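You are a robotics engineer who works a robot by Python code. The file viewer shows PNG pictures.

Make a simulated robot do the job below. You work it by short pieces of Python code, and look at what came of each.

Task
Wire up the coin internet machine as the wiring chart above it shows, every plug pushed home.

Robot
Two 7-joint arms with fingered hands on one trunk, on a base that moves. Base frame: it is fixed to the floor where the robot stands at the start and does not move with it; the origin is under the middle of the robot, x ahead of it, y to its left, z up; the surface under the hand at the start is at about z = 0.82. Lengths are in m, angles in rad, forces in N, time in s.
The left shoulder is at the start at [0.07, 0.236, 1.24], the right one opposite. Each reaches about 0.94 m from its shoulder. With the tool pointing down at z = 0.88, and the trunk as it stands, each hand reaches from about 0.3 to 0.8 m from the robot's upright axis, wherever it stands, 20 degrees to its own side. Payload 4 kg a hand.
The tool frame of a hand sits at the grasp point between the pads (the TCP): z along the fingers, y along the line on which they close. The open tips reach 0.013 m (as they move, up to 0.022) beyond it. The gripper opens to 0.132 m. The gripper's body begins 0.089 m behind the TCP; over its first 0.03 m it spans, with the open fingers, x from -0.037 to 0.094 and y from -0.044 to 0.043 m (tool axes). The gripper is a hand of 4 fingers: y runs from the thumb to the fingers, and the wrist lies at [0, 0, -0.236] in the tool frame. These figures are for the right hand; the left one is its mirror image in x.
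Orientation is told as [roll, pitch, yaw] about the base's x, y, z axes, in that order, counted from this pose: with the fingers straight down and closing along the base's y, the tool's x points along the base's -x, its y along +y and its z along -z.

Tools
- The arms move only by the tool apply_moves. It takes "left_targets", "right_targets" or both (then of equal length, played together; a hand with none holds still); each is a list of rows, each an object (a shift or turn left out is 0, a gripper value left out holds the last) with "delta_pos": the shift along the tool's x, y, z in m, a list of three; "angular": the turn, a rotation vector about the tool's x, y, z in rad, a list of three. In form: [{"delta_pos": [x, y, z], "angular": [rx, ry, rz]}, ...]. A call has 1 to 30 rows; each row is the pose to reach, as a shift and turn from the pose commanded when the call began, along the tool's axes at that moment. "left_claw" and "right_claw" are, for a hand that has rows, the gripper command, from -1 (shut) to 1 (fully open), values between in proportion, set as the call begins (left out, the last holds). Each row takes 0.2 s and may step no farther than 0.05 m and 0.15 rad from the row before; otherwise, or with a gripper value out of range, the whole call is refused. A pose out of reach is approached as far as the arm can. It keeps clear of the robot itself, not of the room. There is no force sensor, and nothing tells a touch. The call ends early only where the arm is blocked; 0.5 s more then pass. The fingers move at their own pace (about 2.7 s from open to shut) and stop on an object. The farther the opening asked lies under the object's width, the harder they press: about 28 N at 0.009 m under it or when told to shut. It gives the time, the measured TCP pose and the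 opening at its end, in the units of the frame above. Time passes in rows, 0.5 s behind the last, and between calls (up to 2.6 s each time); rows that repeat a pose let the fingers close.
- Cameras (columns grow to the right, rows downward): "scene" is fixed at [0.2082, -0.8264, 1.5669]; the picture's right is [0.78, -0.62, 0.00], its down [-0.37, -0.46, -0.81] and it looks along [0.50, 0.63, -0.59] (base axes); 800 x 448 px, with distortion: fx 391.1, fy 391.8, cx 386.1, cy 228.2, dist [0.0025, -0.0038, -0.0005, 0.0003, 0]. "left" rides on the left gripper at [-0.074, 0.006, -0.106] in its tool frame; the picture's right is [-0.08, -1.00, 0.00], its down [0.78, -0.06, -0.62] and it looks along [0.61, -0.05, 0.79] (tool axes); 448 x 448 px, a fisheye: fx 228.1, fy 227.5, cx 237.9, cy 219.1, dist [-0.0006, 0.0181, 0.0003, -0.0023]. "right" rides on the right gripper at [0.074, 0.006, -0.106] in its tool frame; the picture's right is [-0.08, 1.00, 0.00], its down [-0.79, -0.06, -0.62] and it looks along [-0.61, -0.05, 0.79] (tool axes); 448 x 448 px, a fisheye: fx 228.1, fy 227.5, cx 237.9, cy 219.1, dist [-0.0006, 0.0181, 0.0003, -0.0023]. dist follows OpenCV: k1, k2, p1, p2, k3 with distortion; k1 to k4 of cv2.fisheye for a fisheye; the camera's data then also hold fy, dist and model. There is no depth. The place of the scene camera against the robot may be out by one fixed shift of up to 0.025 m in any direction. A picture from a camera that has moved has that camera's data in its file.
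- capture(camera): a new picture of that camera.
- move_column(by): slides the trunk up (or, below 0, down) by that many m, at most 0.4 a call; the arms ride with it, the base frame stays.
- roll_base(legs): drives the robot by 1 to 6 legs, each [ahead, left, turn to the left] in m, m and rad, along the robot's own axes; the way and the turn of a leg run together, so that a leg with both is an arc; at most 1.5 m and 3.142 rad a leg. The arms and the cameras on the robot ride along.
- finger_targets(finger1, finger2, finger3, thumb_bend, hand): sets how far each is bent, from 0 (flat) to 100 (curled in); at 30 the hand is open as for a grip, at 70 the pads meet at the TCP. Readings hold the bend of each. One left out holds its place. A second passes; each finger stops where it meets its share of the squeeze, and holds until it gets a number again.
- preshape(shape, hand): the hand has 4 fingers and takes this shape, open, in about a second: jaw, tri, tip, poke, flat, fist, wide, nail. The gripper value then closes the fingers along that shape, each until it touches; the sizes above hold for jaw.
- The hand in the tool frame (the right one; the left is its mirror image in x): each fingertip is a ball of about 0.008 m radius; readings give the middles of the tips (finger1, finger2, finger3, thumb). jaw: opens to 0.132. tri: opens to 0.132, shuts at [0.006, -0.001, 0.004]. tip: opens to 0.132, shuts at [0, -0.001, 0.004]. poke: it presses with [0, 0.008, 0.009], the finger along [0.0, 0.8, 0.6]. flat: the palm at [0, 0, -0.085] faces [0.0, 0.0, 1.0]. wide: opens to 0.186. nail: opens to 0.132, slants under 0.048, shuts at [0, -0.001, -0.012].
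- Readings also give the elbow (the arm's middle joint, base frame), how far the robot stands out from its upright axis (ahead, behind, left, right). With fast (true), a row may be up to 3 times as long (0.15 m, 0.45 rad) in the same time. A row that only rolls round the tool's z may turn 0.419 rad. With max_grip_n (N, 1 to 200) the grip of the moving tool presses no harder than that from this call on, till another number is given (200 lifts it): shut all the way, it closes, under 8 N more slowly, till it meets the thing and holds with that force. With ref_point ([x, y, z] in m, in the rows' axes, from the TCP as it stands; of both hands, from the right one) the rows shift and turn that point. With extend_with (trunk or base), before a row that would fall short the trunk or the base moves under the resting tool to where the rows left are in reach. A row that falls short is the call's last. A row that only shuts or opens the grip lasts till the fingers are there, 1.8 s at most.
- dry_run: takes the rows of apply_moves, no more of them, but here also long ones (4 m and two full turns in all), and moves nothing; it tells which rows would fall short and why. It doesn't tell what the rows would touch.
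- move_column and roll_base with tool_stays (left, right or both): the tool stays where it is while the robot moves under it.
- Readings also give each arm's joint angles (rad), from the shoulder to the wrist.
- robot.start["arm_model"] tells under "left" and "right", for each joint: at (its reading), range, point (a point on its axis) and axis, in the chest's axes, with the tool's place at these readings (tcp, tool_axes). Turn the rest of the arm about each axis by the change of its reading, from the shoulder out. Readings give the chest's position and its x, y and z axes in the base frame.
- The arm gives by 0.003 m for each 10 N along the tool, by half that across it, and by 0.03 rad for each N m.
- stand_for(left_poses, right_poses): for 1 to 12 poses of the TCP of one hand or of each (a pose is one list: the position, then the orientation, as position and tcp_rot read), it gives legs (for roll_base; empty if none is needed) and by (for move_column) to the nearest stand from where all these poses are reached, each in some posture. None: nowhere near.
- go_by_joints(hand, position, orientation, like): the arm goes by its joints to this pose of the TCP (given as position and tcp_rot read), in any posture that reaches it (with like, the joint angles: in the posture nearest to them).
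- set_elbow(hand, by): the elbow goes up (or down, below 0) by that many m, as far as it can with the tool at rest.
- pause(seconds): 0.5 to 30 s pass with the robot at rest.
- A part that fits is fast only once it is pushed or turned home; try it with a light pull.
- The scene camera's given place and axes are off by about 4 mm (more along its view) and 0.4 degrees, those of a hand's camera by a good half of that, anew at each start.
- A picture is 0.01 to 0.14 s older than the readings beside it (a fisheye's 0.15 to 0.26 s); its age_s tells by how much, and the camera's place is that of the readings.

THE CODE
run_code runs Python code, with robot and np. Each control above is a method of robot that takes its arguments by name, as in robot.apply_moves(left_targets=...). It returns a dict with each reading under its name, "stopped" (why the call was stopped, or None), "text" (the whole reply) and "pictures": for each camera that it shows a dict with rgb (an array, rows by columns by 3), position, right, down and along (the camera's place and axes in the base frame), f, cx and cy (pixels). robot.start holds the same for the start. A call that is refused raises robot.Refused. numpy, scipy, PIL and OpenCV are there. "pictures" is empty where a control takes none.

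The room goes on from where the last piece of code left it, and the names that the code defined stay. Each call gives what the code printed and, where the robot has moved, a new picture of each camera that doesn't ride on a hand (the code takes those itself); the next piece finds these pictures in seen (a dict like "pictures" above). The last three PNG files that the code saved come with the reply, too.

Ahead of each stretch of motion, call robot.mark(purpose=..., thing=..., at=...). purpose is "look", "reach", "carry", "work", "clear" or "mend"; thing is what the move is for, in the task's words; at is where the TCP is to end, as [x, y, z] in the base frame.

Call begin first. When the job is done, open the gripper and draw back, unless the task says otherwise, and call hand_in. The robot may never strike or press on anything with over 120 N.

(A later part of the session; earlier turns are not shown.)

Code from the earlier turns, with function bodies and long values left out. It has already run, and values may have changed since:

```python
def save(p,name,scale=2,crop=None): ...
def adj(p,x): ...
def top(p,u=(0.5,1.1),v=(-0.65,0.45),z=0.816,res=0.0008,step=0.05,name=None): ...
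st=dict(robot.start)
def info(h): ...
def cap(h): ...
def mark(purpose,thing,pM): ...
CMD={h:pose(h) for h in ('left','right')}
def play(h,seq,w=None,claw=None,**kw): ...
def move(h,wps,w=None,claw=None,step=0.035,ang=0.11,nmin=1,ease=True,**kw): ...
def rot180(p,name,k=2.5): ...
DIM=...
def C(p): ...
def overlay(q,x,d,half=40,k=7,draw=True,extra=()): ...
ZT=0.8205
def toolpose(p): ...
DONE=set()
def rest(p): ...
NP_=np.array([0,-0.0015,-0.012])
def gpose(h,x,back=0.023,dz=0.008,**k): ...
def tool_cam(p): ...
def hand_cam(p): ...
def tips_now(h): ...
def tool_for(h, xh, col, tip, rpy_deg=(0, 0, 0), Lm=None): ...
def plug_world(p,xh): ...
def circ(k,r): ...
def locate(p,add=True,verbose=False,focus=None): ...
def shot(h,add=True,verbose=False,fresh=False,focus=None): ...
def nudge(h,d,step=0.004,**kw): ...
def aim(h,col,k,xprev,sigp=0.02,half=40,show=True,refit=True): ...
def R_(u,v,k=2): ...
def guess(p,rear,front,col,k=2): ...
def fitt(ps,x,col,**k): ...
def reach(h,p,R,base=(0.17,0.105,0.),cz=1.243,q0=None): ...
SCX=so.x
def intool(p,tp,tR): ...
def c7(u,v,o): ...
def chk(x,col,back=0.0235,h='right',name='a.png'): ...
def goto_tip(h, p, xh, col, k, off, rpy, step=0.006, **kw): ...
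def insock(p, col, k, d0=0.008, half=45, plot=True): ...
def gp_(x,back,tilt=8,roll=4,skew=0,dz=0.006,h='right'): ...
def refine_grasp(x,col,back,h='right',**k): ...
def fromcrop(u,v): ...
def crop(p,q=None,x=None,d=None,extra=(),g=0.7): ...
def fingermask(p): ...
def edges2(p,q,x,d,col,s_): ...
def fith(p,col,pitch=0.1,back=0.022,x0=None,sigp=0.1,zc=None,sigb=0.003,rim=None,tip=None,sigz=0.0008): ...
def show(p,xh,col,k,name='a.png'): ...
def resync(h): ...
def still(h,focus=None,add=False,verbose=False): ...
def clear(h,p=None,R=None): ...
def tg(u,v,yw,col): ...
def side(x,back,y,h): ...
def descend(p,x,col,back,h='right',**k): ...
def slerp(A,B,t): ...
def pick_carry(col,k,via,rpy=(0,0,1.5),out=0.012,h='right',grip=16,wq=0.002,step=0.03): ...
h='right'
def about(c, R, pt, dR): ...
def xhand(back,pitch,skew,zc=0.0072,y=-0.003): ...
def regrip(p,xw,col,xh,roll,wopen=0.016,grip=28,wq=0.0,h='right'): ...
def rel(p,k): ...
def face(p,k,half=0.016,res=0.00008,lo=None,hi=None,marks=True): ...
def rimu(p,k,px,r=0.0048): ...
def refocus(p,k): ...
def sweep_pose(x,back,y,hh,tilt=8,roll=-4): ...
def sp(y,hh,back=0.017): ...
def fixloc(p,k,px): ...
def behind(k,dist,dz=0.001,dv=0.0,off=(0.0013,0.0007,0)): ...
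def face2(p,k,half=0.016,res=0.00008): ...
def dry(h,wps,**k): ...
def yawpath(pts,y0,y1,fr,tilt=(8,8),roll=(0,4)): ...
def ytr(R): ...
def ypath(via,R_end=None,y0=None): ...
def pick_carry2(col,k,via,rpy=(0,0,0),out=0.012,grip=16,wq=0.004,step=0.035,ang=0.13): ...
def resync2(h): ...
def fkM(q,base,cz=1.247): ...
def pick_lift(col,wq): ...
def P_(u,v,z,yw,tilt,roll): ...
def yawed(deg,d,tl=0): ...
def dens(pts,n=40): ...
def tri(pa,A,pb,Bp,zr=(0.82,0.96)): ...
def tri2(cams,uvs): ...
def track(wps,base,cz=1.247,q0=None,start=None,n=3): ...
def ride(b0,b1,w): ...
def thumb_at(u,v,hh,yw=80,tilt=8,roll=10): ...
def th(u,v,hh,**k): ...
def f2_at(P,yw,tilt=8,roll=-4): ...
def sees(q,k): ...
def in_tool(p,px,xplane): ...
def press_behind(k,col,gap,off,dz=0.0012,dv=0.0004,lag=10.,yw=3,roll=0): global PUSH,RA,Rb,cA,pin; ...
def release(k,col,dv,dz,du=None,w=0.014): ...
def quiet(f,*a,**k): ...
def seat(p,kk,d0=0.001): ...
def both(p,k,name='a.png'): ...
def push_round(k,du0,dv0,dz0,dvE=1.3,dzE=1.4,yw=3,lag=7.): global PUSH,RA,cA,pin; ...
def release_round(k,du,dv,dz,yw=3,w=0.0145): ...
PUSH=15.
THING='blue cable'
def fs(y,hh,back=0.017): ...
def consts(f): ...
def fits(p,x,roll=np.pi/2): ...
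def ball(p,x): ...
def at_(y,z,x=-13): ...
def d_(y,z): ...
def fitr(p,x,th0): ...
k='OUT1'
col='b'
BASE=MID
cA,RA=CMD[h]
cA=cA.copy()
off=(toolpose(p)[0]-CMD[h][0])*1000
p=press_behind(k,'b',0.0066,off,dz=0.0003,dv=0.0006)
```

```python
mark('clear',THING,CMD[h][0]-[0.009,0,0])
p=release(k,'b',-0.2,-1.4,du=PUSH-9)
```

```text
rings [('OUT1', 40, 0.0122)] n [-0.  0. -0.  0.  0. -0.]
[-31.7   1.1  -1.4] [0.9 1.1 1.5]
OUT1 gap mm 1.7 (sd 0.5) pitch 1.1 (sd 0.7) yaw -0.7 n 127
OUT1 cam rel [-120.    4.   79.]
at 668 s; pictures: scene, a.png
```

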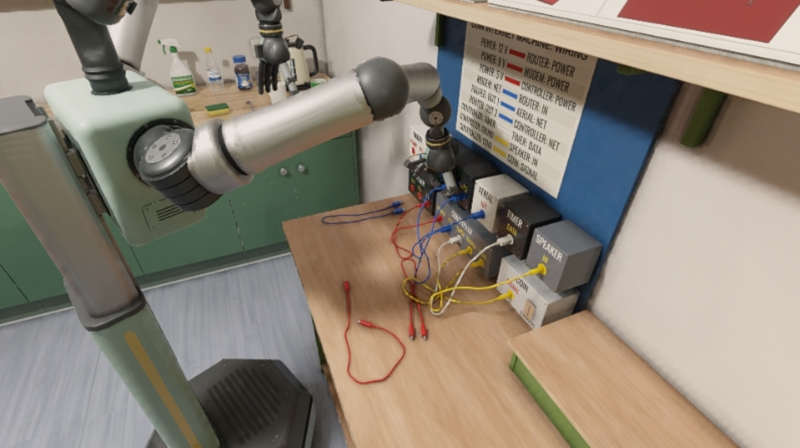

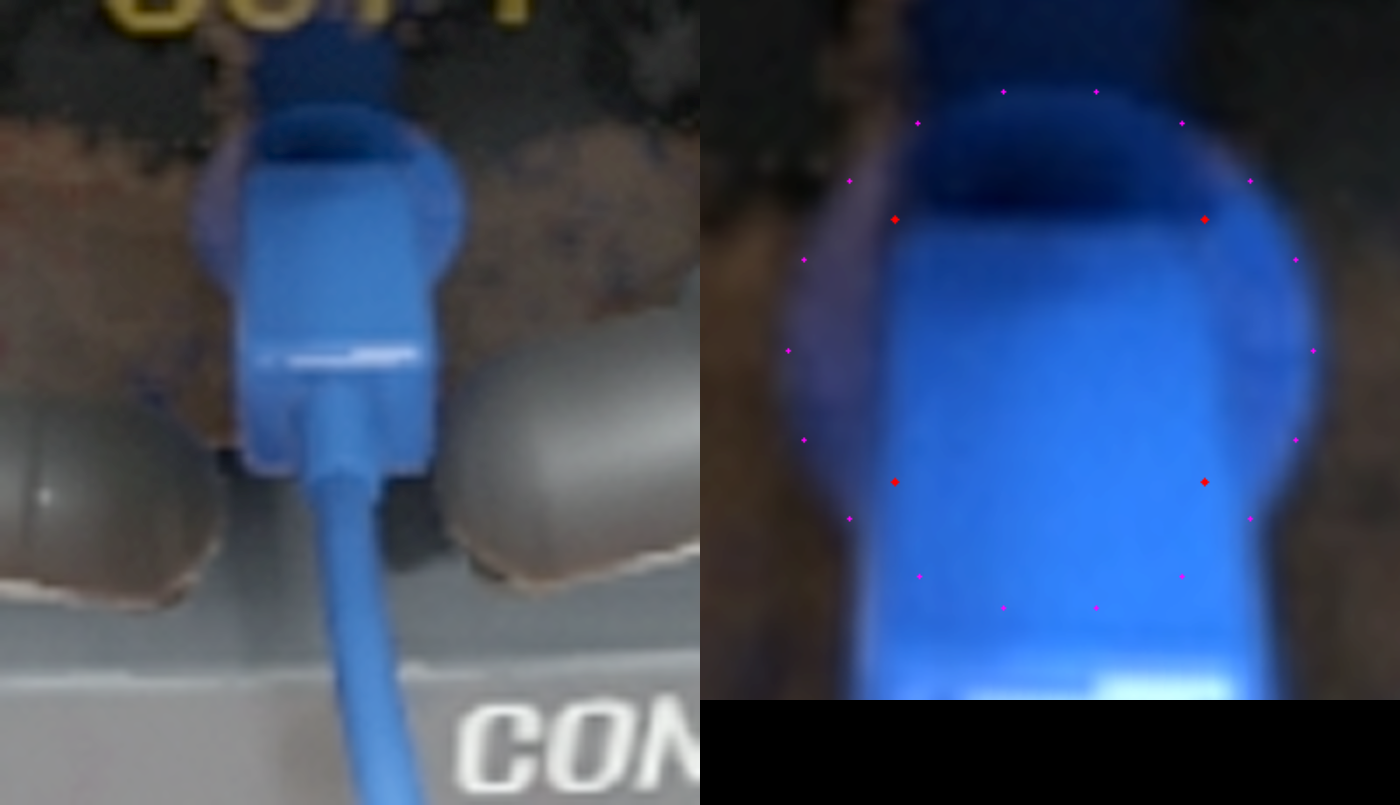

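```python
DONE.add('OUT1')
ps=adj(cap('scene'),SCX);top(ps,u=(0.5,1.0),v=(-0.35,0.42),z=ZT+0.003,res=0.0007,name='a.png')
top(C(p),u=(0.66,0.98),v=(0.0,0.42),z=ZT+0.004,res=0.0005,step=0.02,name='b.png')
pl=cap('left');top(pl,u=(0.5,1.0),v=(-0.2,0.42),z=ZT+0.003,res=0.0007,name='c.png');info(h)
```

```text
right t 667.8 M [0.9117 0.087  0.9946] rpy [ 0.002  -0.162   0.0472] w 0.0152 bend [1.0, 71.0, 1.0, 55.0] q [ 2.03  0.62 -2.22  1.36 -1.19  0.3   1.04] elb [ 0.6501 -0.1082  1.3595]
at 668 s; pictures: a.png, b.png, c.png
```

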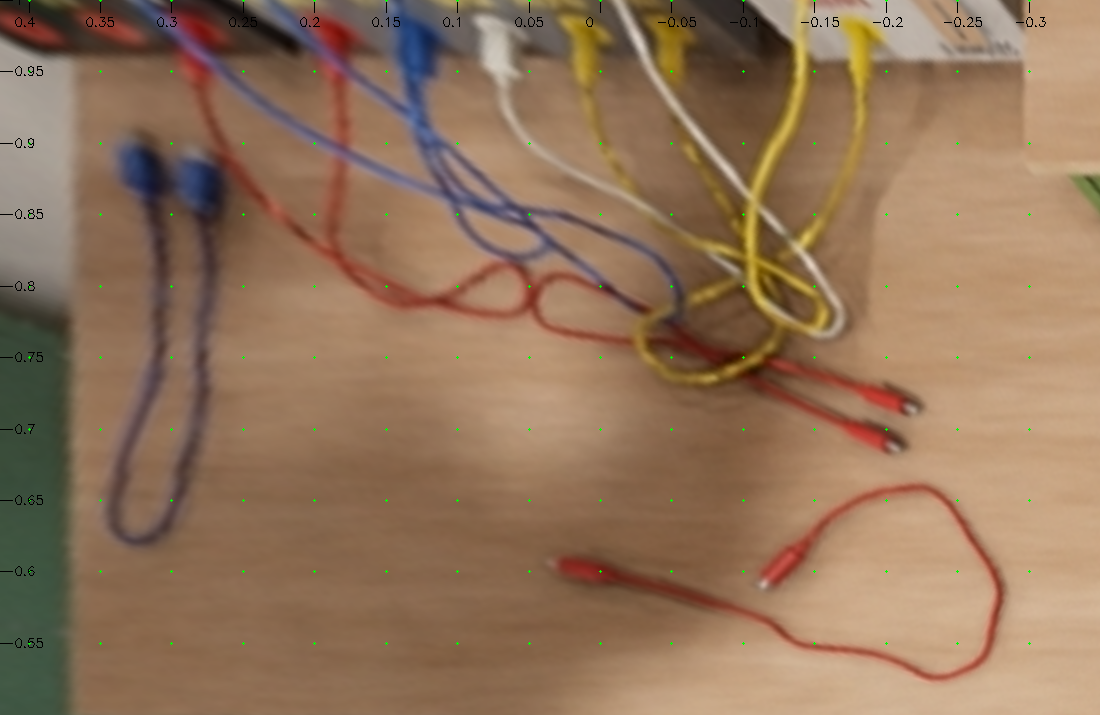

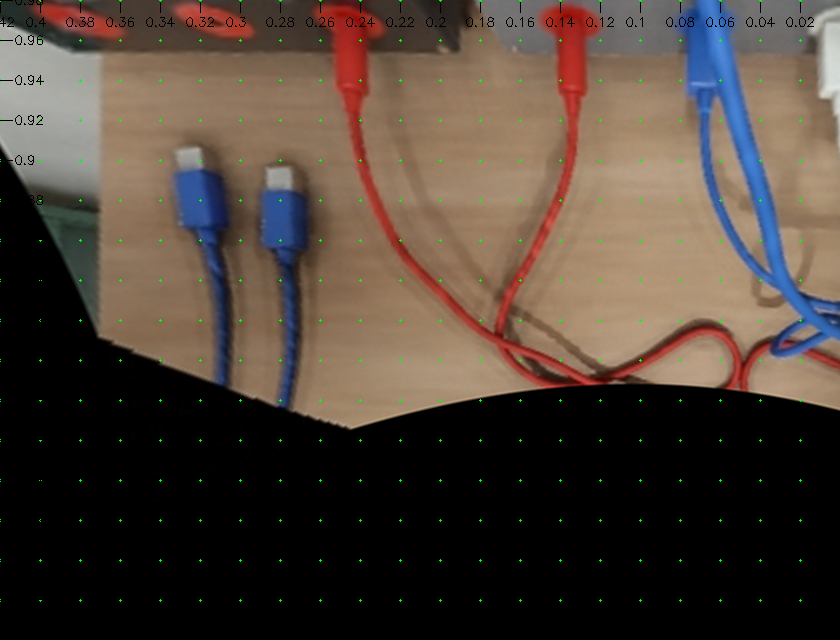

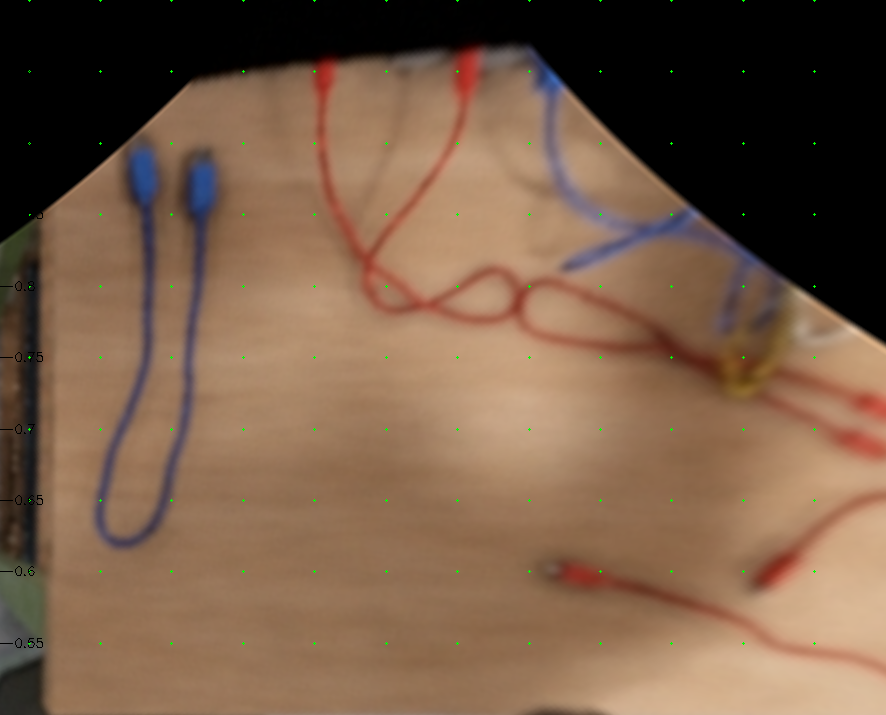

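```python
THING='blue cable';c0=CMD[h][0].copy()
tw=f2_at([0.752,0.293,ZT+0.032],5)
wps=[(c0+[-0.012,0,0.022],None),P_(0.83,0.15,1.03,4,9,3),P_(0.77,0.225,0.93,5,8,-2),tw]
print(track([(w[0],CMD[h][1] if w[1] is None else w[1]) for w in wps]+[f2_at([0.685,0.205,ZT+0.009],12)],BASE,start=CMD[h]))
mark('reach',THING,tw[0])
move(h,wps[:1],step=0.015,ease=False);move(h,wps[1:],step=0.035,ang=0.14,w=0.085);info(h)
p=still(h);rot180(p,'a.png',2);top(C(p),u=(0.62,0.94),v=(0.1,0.4),z=0.823,res=0.0004,step=0.02,name='c.png')
tp,tR=toolpose(p);print([(tp+tR@t).round(4) for t in np.array(st['right_fingertips'])])
```

```text
(0, np.float64(0.15), np.float64(0.64), array([ 1.65,  0.58, -2.01,  1.92, -1.23, -0.21,  1.48]))
right t 671.9 M [0.7547 0.2439 0.862 ] rpy [-0.069  -0.135   0.0962] w 0.0838 bend [1.0, 44.0, 1.0, 45.0] q [ 1.78  0.3  -2.12  1.59 -1.14  0.05  1.56] elb [0.6673 0.0088 1.2982]
[array([0.7229, 0.3438, 0.864 ]), array([0.7522, 0.2933, 0.8537]), array([0.7668, 0.3481, 0.8712]), array([0.761 , 0.1915, 0.8617])]
at 672 s; pictures: scene, a.png, c.png
```

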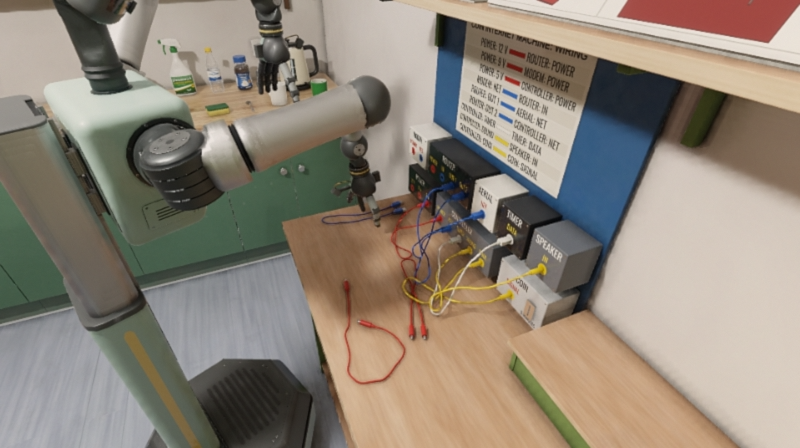

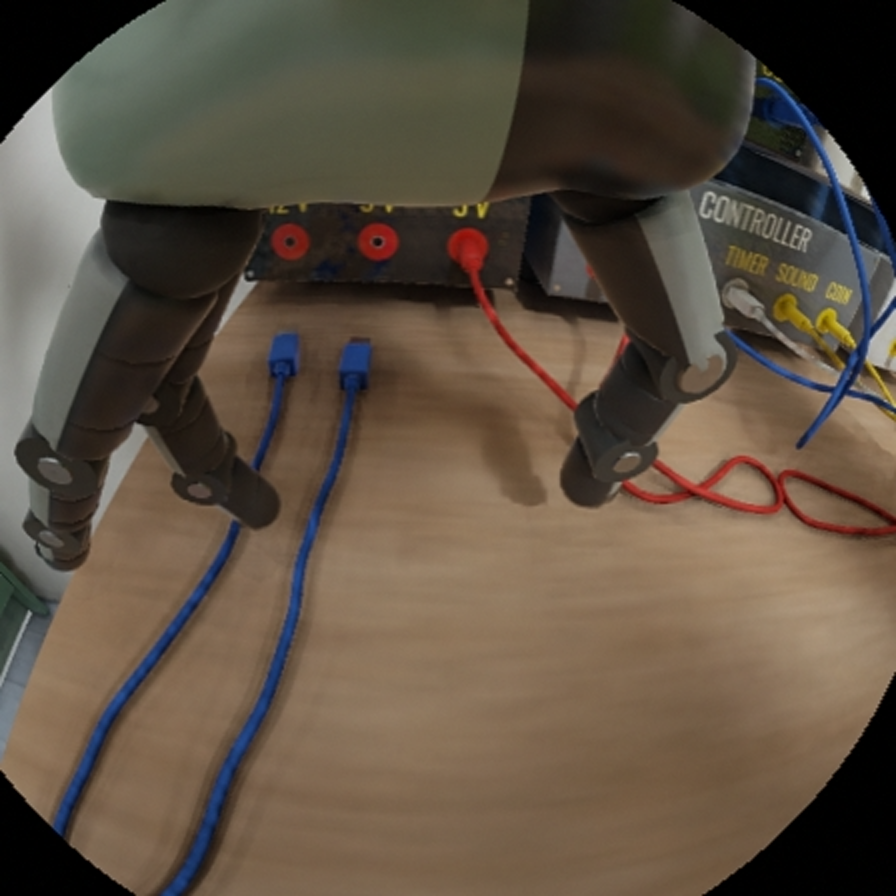

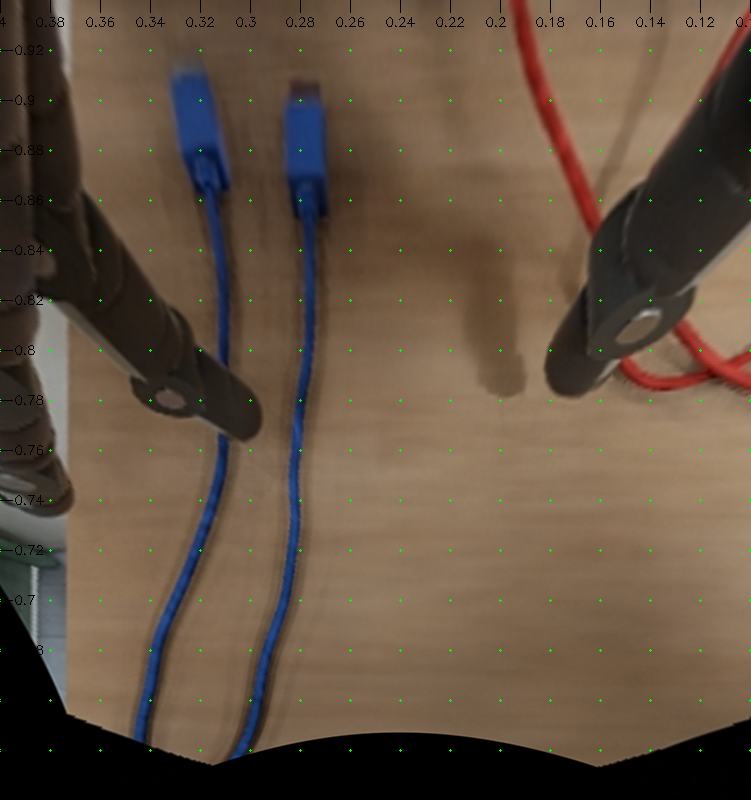

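```python
F2=np.array(st['right_fingertips'][1]);off=tp-CMD[h][0];print(off*1000)
def f2c(u,v,hh,yw): 
    a,R=f2_at([u,v,ZT+hh],yw);return a-off,R
W=[f2c(0.752,0.297,0.02,5),f2c(0.752,0.297,0.009,5)]
W2=[f2c(0.745,0.275,0.0088,6),f2c(0.72,0.235,0.0088,9),f2c(0.688,0.203,0.0088,12)]
mark('work',THING,W2[-1][0])
move(h,W,step=0.01);move(h,W2,step=0.018)
p=still(h);rot180(p,'a.png',2);top(C(p),u=(0.58,0.94),v=(0.1,0.4),z=0.823,res=0.0004,step=0.02,name='c.png')
```

```text
[-0.0644  0.0158  1.7565]
at 676 s; pictures: scene, a.png, c.png
```

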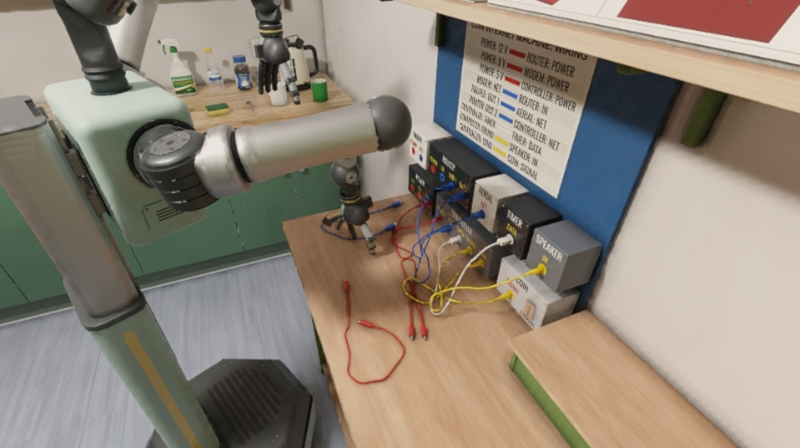

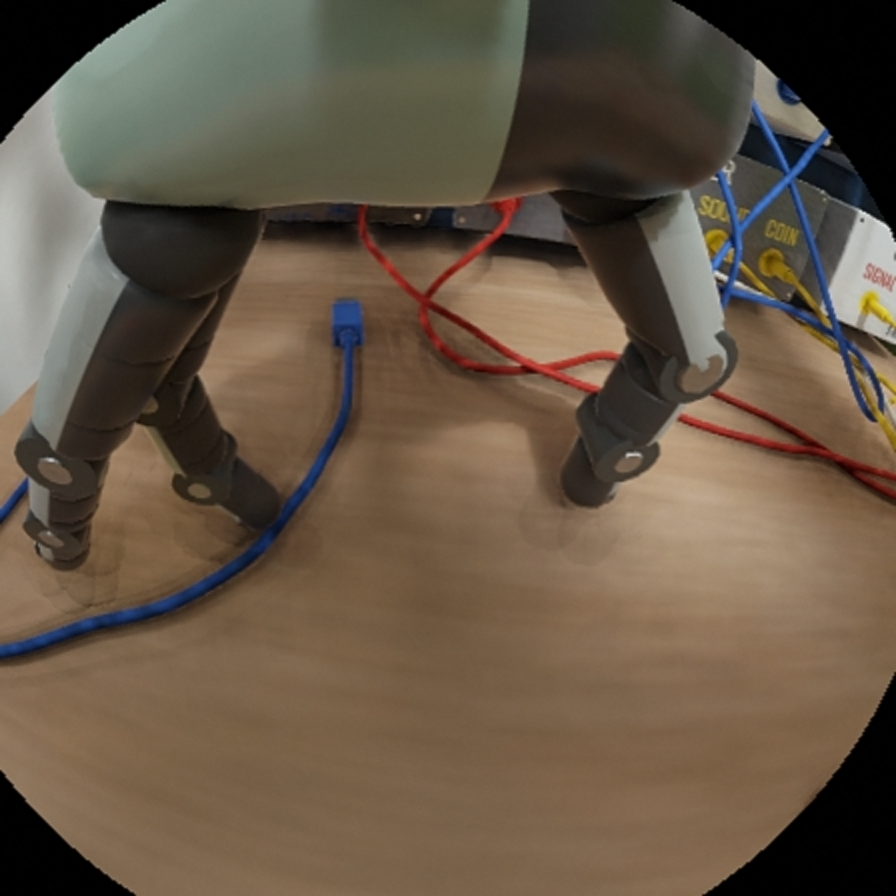

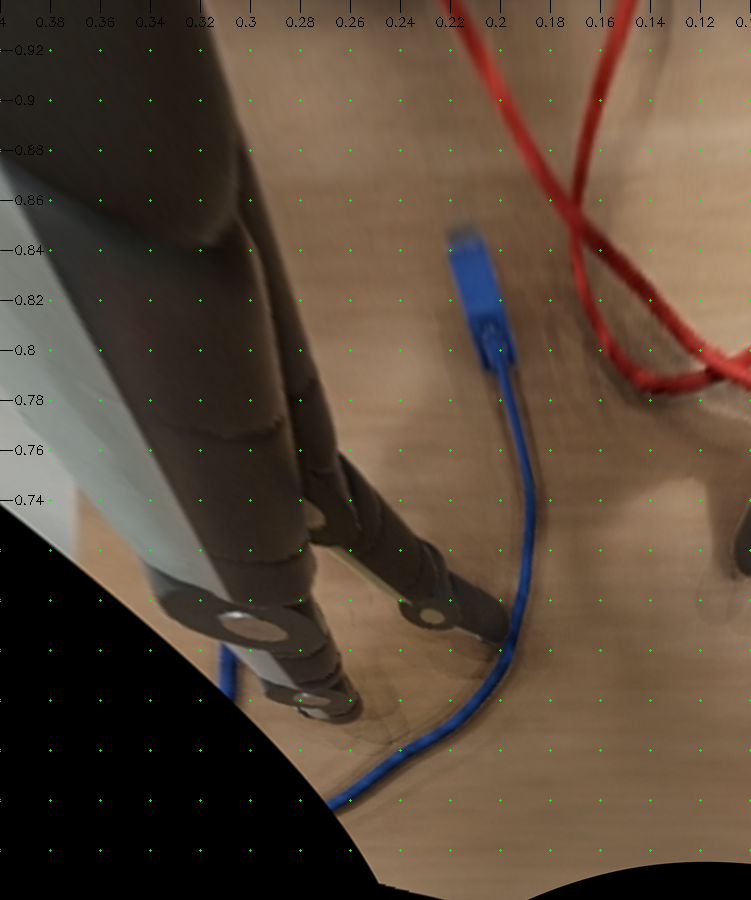

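```python
W2=[f2c(0.66,0.188,0.0088,12),f2c(0.632,0.178,0.0088,12)]
print(track(W2,BASE,start=CMD[h]))
mark('work',THING,W2[-1][0]);move(h,W2,step=0.018)
p=still(h);rot180(p,'a.png',2);ps=adj(cap('scene'),SCX);pl=cap('left');top(pl,u=(0.5,0.95),v=(-0.05,0.42),z=ZT+0.003,res=0.0007,name='b.png');top(C(p),u=(0.58,0.94),v=(0.05,0.35),z=0.826,res=0.0004,step=0.02,name='c.png')
```

```text
(0, np.float64(0.22), np.float64(0.62), array([ 1.66,  0.62, -2.05,  2.13, -1.25, -0.29,  1.63]))
at 678 s; pictures: scene, a.png, b.png, c.png
```

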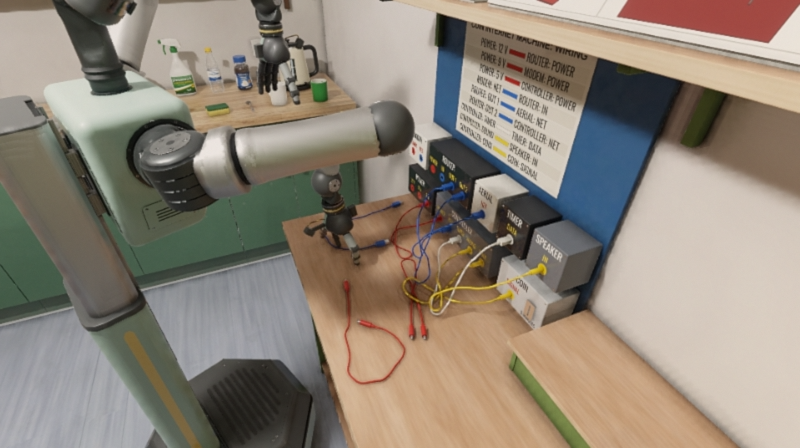

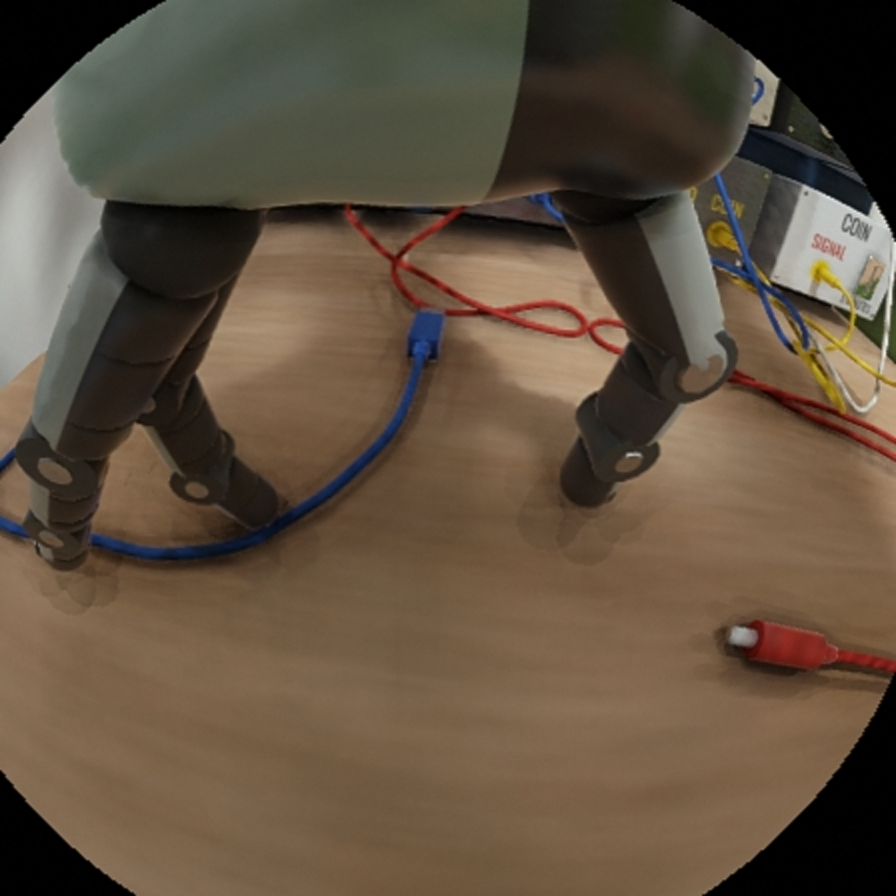

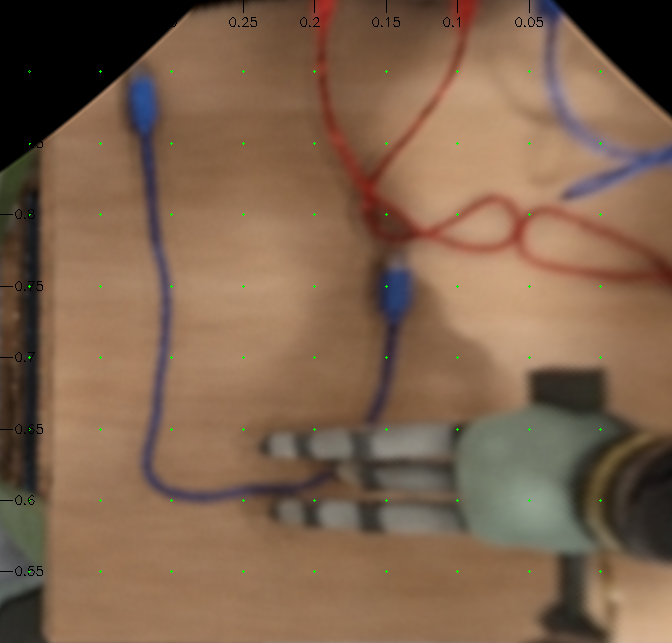

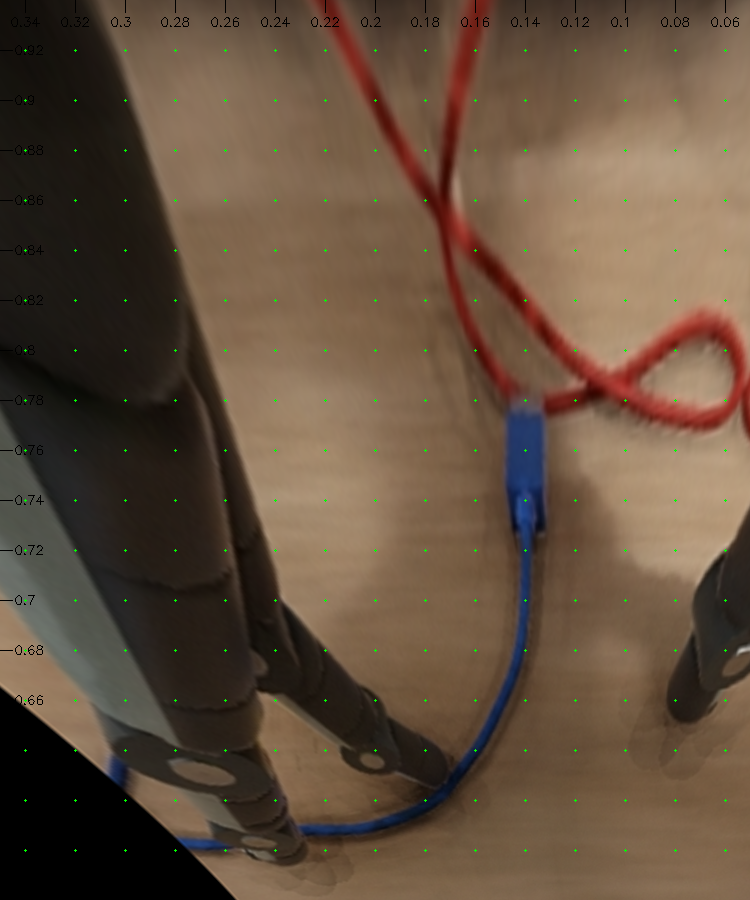

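```python
col='b';k='rIN'
x=fitt([p],guess(p,(423,350),(431,318),'b'),'b')
g,Rg=gp_(x,0.0236,roll=3,dz=0.007);c0,Rr=CMD[h]
mark('reach',THING,g)
move(h,[(c0+[0.004,0.004,0.014],Rr)],step=0.012,ease=False)
move(h,[((c0+g)/2+[0,0,0.034],slerp(Rr,Rg,0.5)),(g+[0,0,0.02],Rg)],step=0.018,w=0.024)
p=still(h);x=fitt([p],x,col);p,x=descend(p,x,'b',0.0236,roll=3,dz=0.007)
```

```text
fit [0.7623 0.1395 0.8267 0.0055 0.0007 0.0084] sd [0.0006 0.0002 0.0003 0.0091 0.0048 0.011 ] n [75] {}
fit [ 0.76    0.1324  0.8268 -0.006   0.0001 -0.3008] sd [0.0004 0.0002 0.0003 0.0096 0.005  0.015 ] n [41] {}
fit [ 0.7587  0.1323  0.8268 -0.0049  0.0001 -0.3582] sd [0.0004 0.0002 0.0003 0.0098 0.005  0.0164] n [42] {}
tool-cmd mm [0.3 1.  0.9]
fit [ 0.7571  0.131   0.8268  0.0007  0.0001 -0.3705] sd [0.0004 0.0004 0.0003 0.01   0.005  0.0207] n [25] {}
tool-cmd mm [0.5 0.3 2.1] tips h [0.0108, 0.009, 0.0166, 0.0091] pinch-plug (plug axes) mm [1.4 0.9 2.8]
at 684 s; pictures: scene, a.png
```

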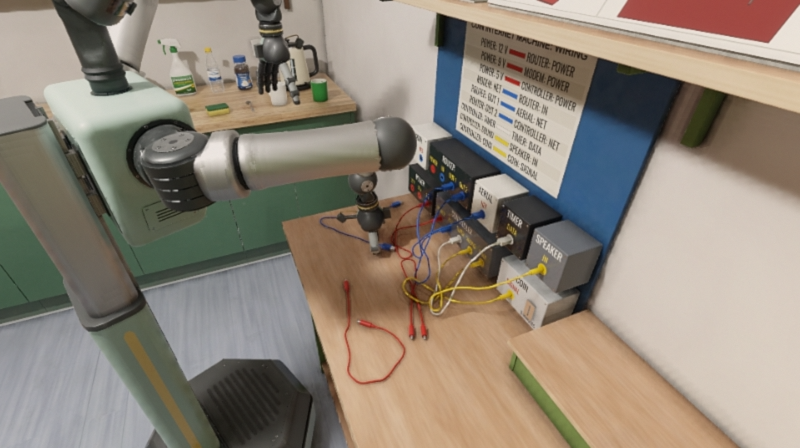

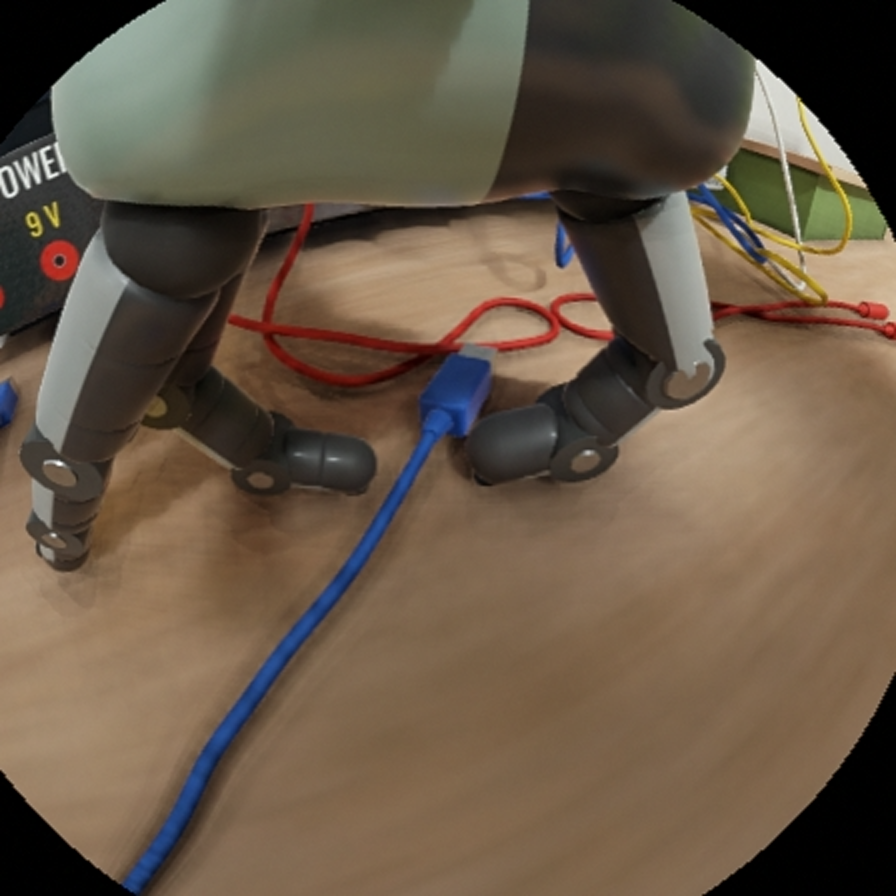

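```python
x=fitt([p],guess(p,(441,417),(471,368),'b'),'b');x=fitt([p],x,'b');print(np.degrees(x[5]))
save(overlay(C(p),x,DIM['b']),'a.png',1.3)
g,Rg=gp_(x,0.0236,roll=3,dz=0.007);print(g,CMD[h][0]);print([(g+Rg@t).round(3) for t in np.array(st['right_fingertips'])])
pl=cap('left');top(pl,u=(0.5,0.95),v=(-0.05,0.42),z=ZT+0.003,res=0.0007,name='b.png');top(C(p),u=(0.64,0.88),v=(0.02,0.28),z=0.824,res=0.0004,step=0.02,name='c.png')
```

```text
fit [ 0.7686  0.1072  0.8263  0.0047  0.     -0.8598] sd [0.0003 0.0002 0.0002 0.0087 0.0048 0.0071] n [119] {}
fit [ 0.7686  0.1072  0.8263  0.0047  0.0001 -0.86  ] sd [0.0003 0.0002 0.0002 0.0087 0.0048 0.0072] n [119] {}
-49.275437900569024
[0.7559 0.1252 0.8157] [0.7386 0.141  0.8157]
[array([0.817, 0.21 , 0.829]), array([0.77 , 0.139, 0.827]), array([0.846, 0.174, 0.835]), array([0.738, 0.112, 0.827])]
at 684 s; pictures: a.png, b.png, c.png
```

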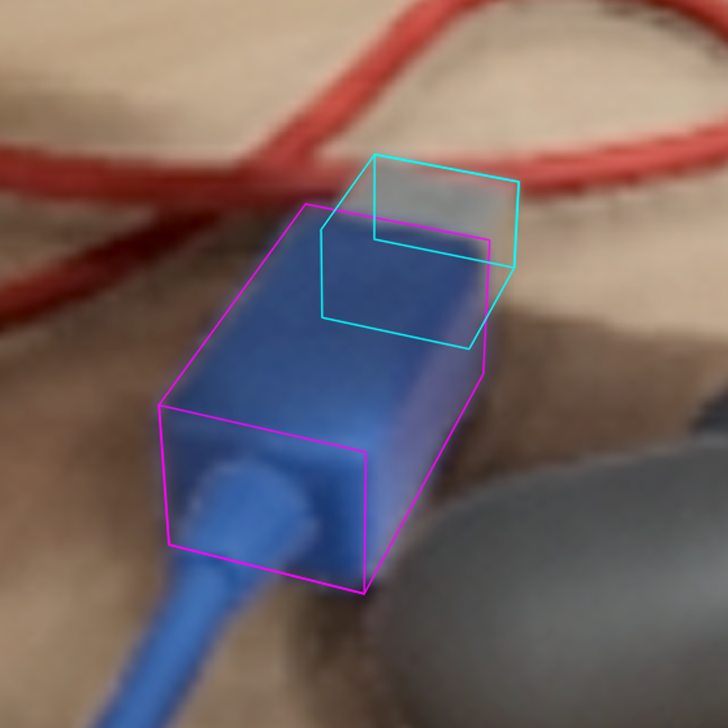

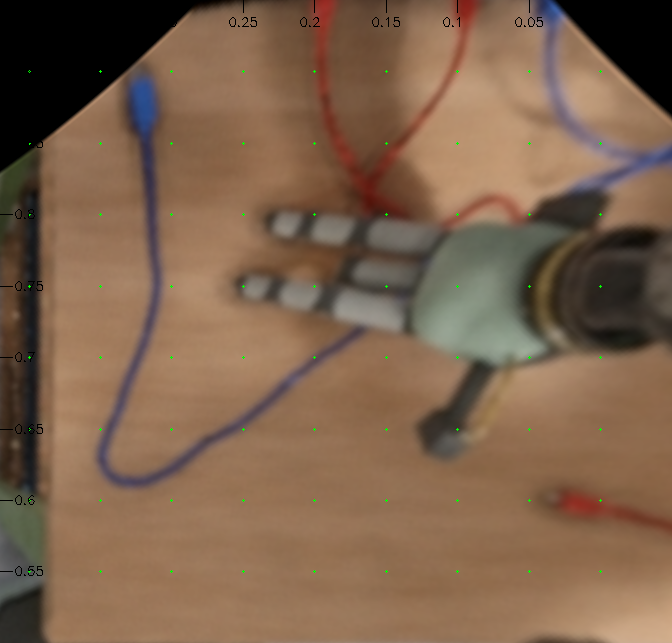

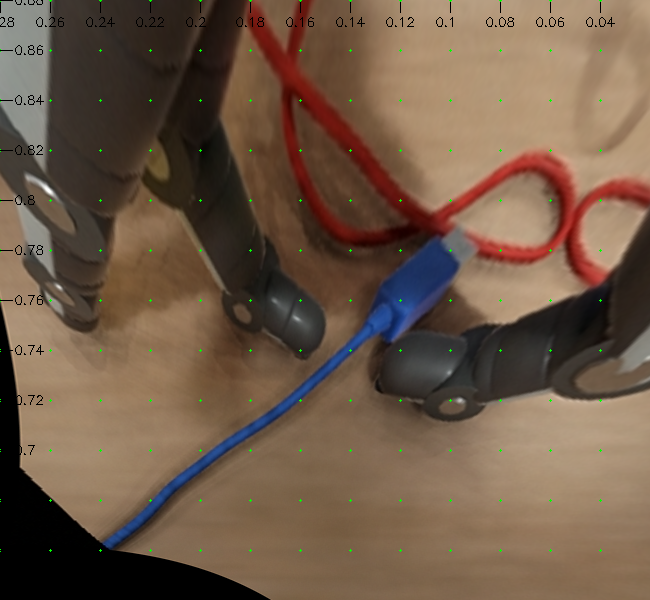

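```python
z0=CMD[h][0][2]
W=[P_(0.722,0.128,z0,-38,8,3),P_(0.685,0.11,z0,-62,8,3),P_(0.64,0.098,z0,-80,8,3)]
for w_ in W:print([(w_[0]+w_[1]@t).round(3) for t in np.array(st['right_fingertips'])])
print(track(W,BASE,start=CMD[h]))
mark('mend',THING,W[-1][0]);move(h,W,step=0.015,ang=0.12)
p=still(h);info(h);rot180(p,'a.png',2)
```

```text
[array([0.765, 0.223, 0.829]), array([0.733, 0.144, 0.827]), array([0.8  , 0.194, 0.835]), array([0.707, 0.112, 0.827])]
[array([0.763, 0.179, 0.829]), array([0.702, 0.12 , 0.827]), array([0.783, 0.138, 0.835]), array([0.664, 0.101, 0.827])]
[array([0.735, 0.139, 0.829]), array([0.659, 0.103, 0.827]), array([0.742, 0.095, 0.835]), array([0.618, 0.096, 0.827])]
(np.float64(0.04), np.float64(0.0), np.float64(0.69), array([ 1.46,  0.69, -1.86,  2.04, -1.43, -0.29,  3.  ]))
right t 687.2 M [0.6556 0.103  0.8176] rpy [ 0.053  -0.13   -1.3108] w 0.0253 bend [1.0, 68.0, 2.0, 52.0] q [ 1.46  0.72 -1.82  2.05 -1.45 -0.29  3.02] elb [ 0.6619 -0.1295  1.2066]
at 687 s; pictures: scene, a.png
```

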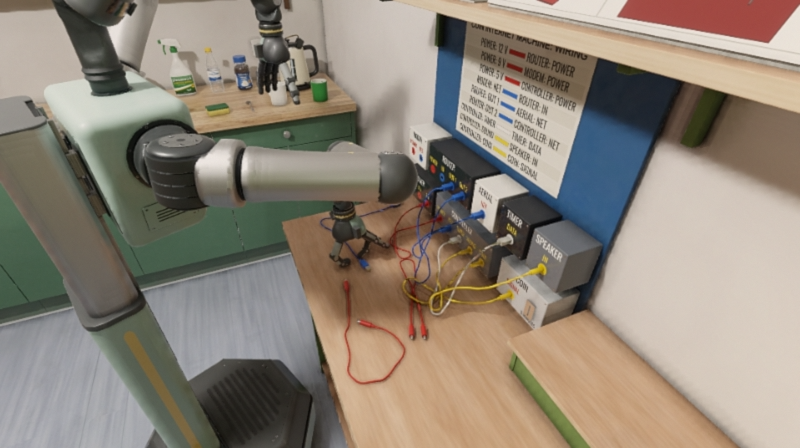

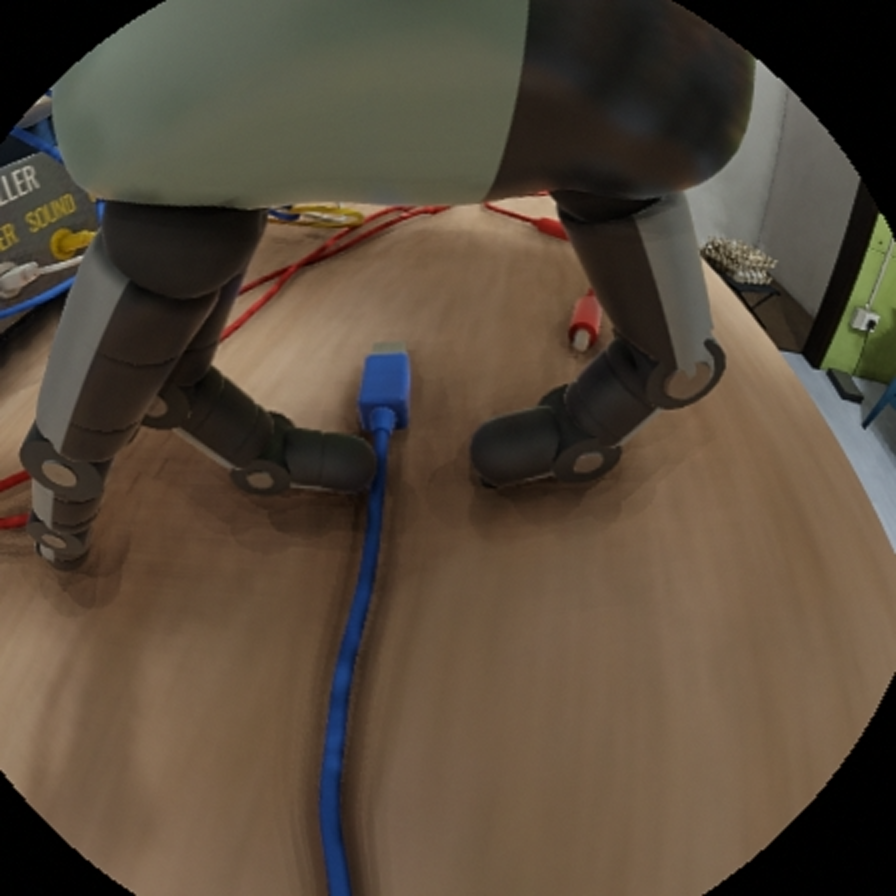

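```python
print(CMD[h][0],ytr(CMD[h][1]));resync2(h);print(CMD[h][0],ytr(CMD[h][1]))
x=fitt([p],guess(p,(384,410),(388,360),'b'),'b');x=fitt([p],x,'b');print(np.degrees(x[5]))
save(overlay(C(p),x,DIM['b']),'a.png',1.3)
for sk in (0,3,6):
    g,Rg=gp_(x,0.0236,roll=3,dz=0.007,skew=sk);print(sk,g,track([(g,Rg)],BASE,start=CMD[h]),[(g+Rg@t).round(3) for t in np.array(st['right_fingertips'])])
pl=cap('left');top(pl,u=(0.5,0.95),v=(-0.05,0.42),z=ZT+0.003,res=0.0007,name='b.png')
```

```text
[0.64   0.098  0.8157] [-80.   8.   3.]
[0.6556 0.1006 0.8151] [-74.5758   7.79     2.8544]
fit [ 0.674   0.059   0.8264  0.0066  0.002  -1.3932] sd [0.0001 0.0004 0.0003 0.0079 0.0048 0.0061] n [118] {}
fit [ 0.6739  0.0591  0.8264  0.0073  0.002  -1.3939] sd [0.0001 0.0004 0.0003 0.0079 0.0048 0.006 ] n [118] {}
-79.8636366499363
0 [0.6722 0.081  0.8157] (np.float64(0.0036), np.float64(0.0), np.float64(0.73), array([ 1.53,  0.73, -1.94,  1.98, -1.35, -0.25,  3.  ])) [array([0.768, 0.123, 0.829]), array([0.692, 0.086, 0.827]), array([0.774, 0.078, 0.835]), array([0.649, 0.079, 0.827])]
3 [0.6722 0.0812 0.8157] (np.float64(0.0015), np.float64(0.0), np.float64(0.73), array([ 1.54,  0.73, -1.96,  1.99, -1.34, -0.25,  2.97])) [array([0.765, 0.128, 0.829]), array([0.691, 0.087, 0.827]), array([0.775, 0.083, 0.835]), array([0.649, 0.078, 0.827])]
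6 [0.6723 0.0813 0.8157] (np.float64(0.0015), np.float64(0.0), np.float64(0.74), array([ 1.55,  0.74, -1.96,  1.99, -1.33, -0.26,  2.92])) [array([0.763, 0.133, 0.829]), array([0.691, 0.088, 0.827]), array([0.774, 0.089, 0.835]), array([0.65 , 0.077, 0.827])]
at 687 s; pictures: scene, a.png, b.png
```

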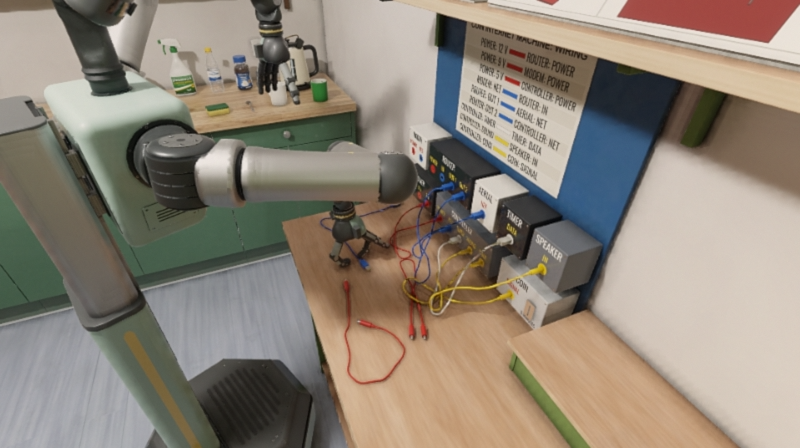

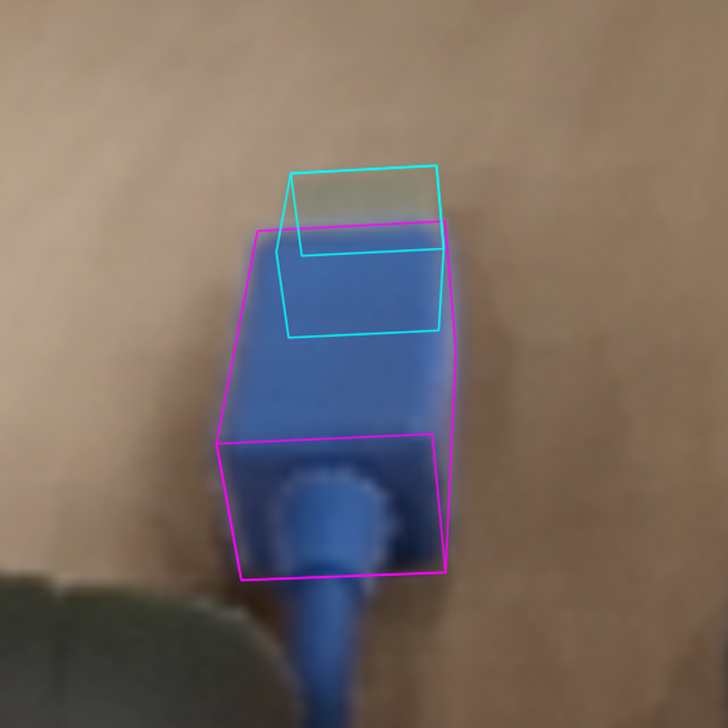

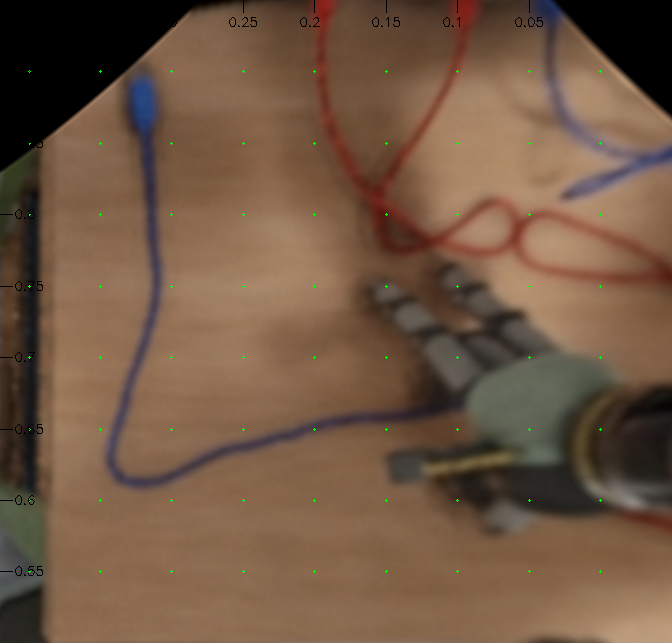

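```python
off=toolpose(p)[0]-CMD[h][0];print(off*1000)
g,Rg=gp_(x,0.040,roll=3,dz=0.0075,skew=6);g[:2]-=off[:2]
mark('reach',THING,g);move(h,[(g,Rg)],step=0.008)
p=still(h);info(h);x2=fitt([p],x,'b');save(overlay(C(p),x2,DIM['b']),'a.png',1.3);rot180(p,'b.png',2)
```

```text
[-0.0929  2.1002  3.3583]
right t 688.7 M [0.6675 0.0965 0.819 ] rpy [ 0.049  -0.14   -1.2998] w 0.0251 bend [1.0, 68.0, 2.0, 52.0] q [ 1.53  0.72 -1.9   2.02 -1.39 -0.26  2.98] elb [ 0.664  -0.1293  1.2219]
fit [ 0.6735  0.0589  0.8269  0.0061  0.0033 -1.397 ] sd [0.0002 0.0004 0.0002 0.0085 0.0048 0.0066] n [123] {}
at 689 s; pictures: scene, a.png, b.png
```

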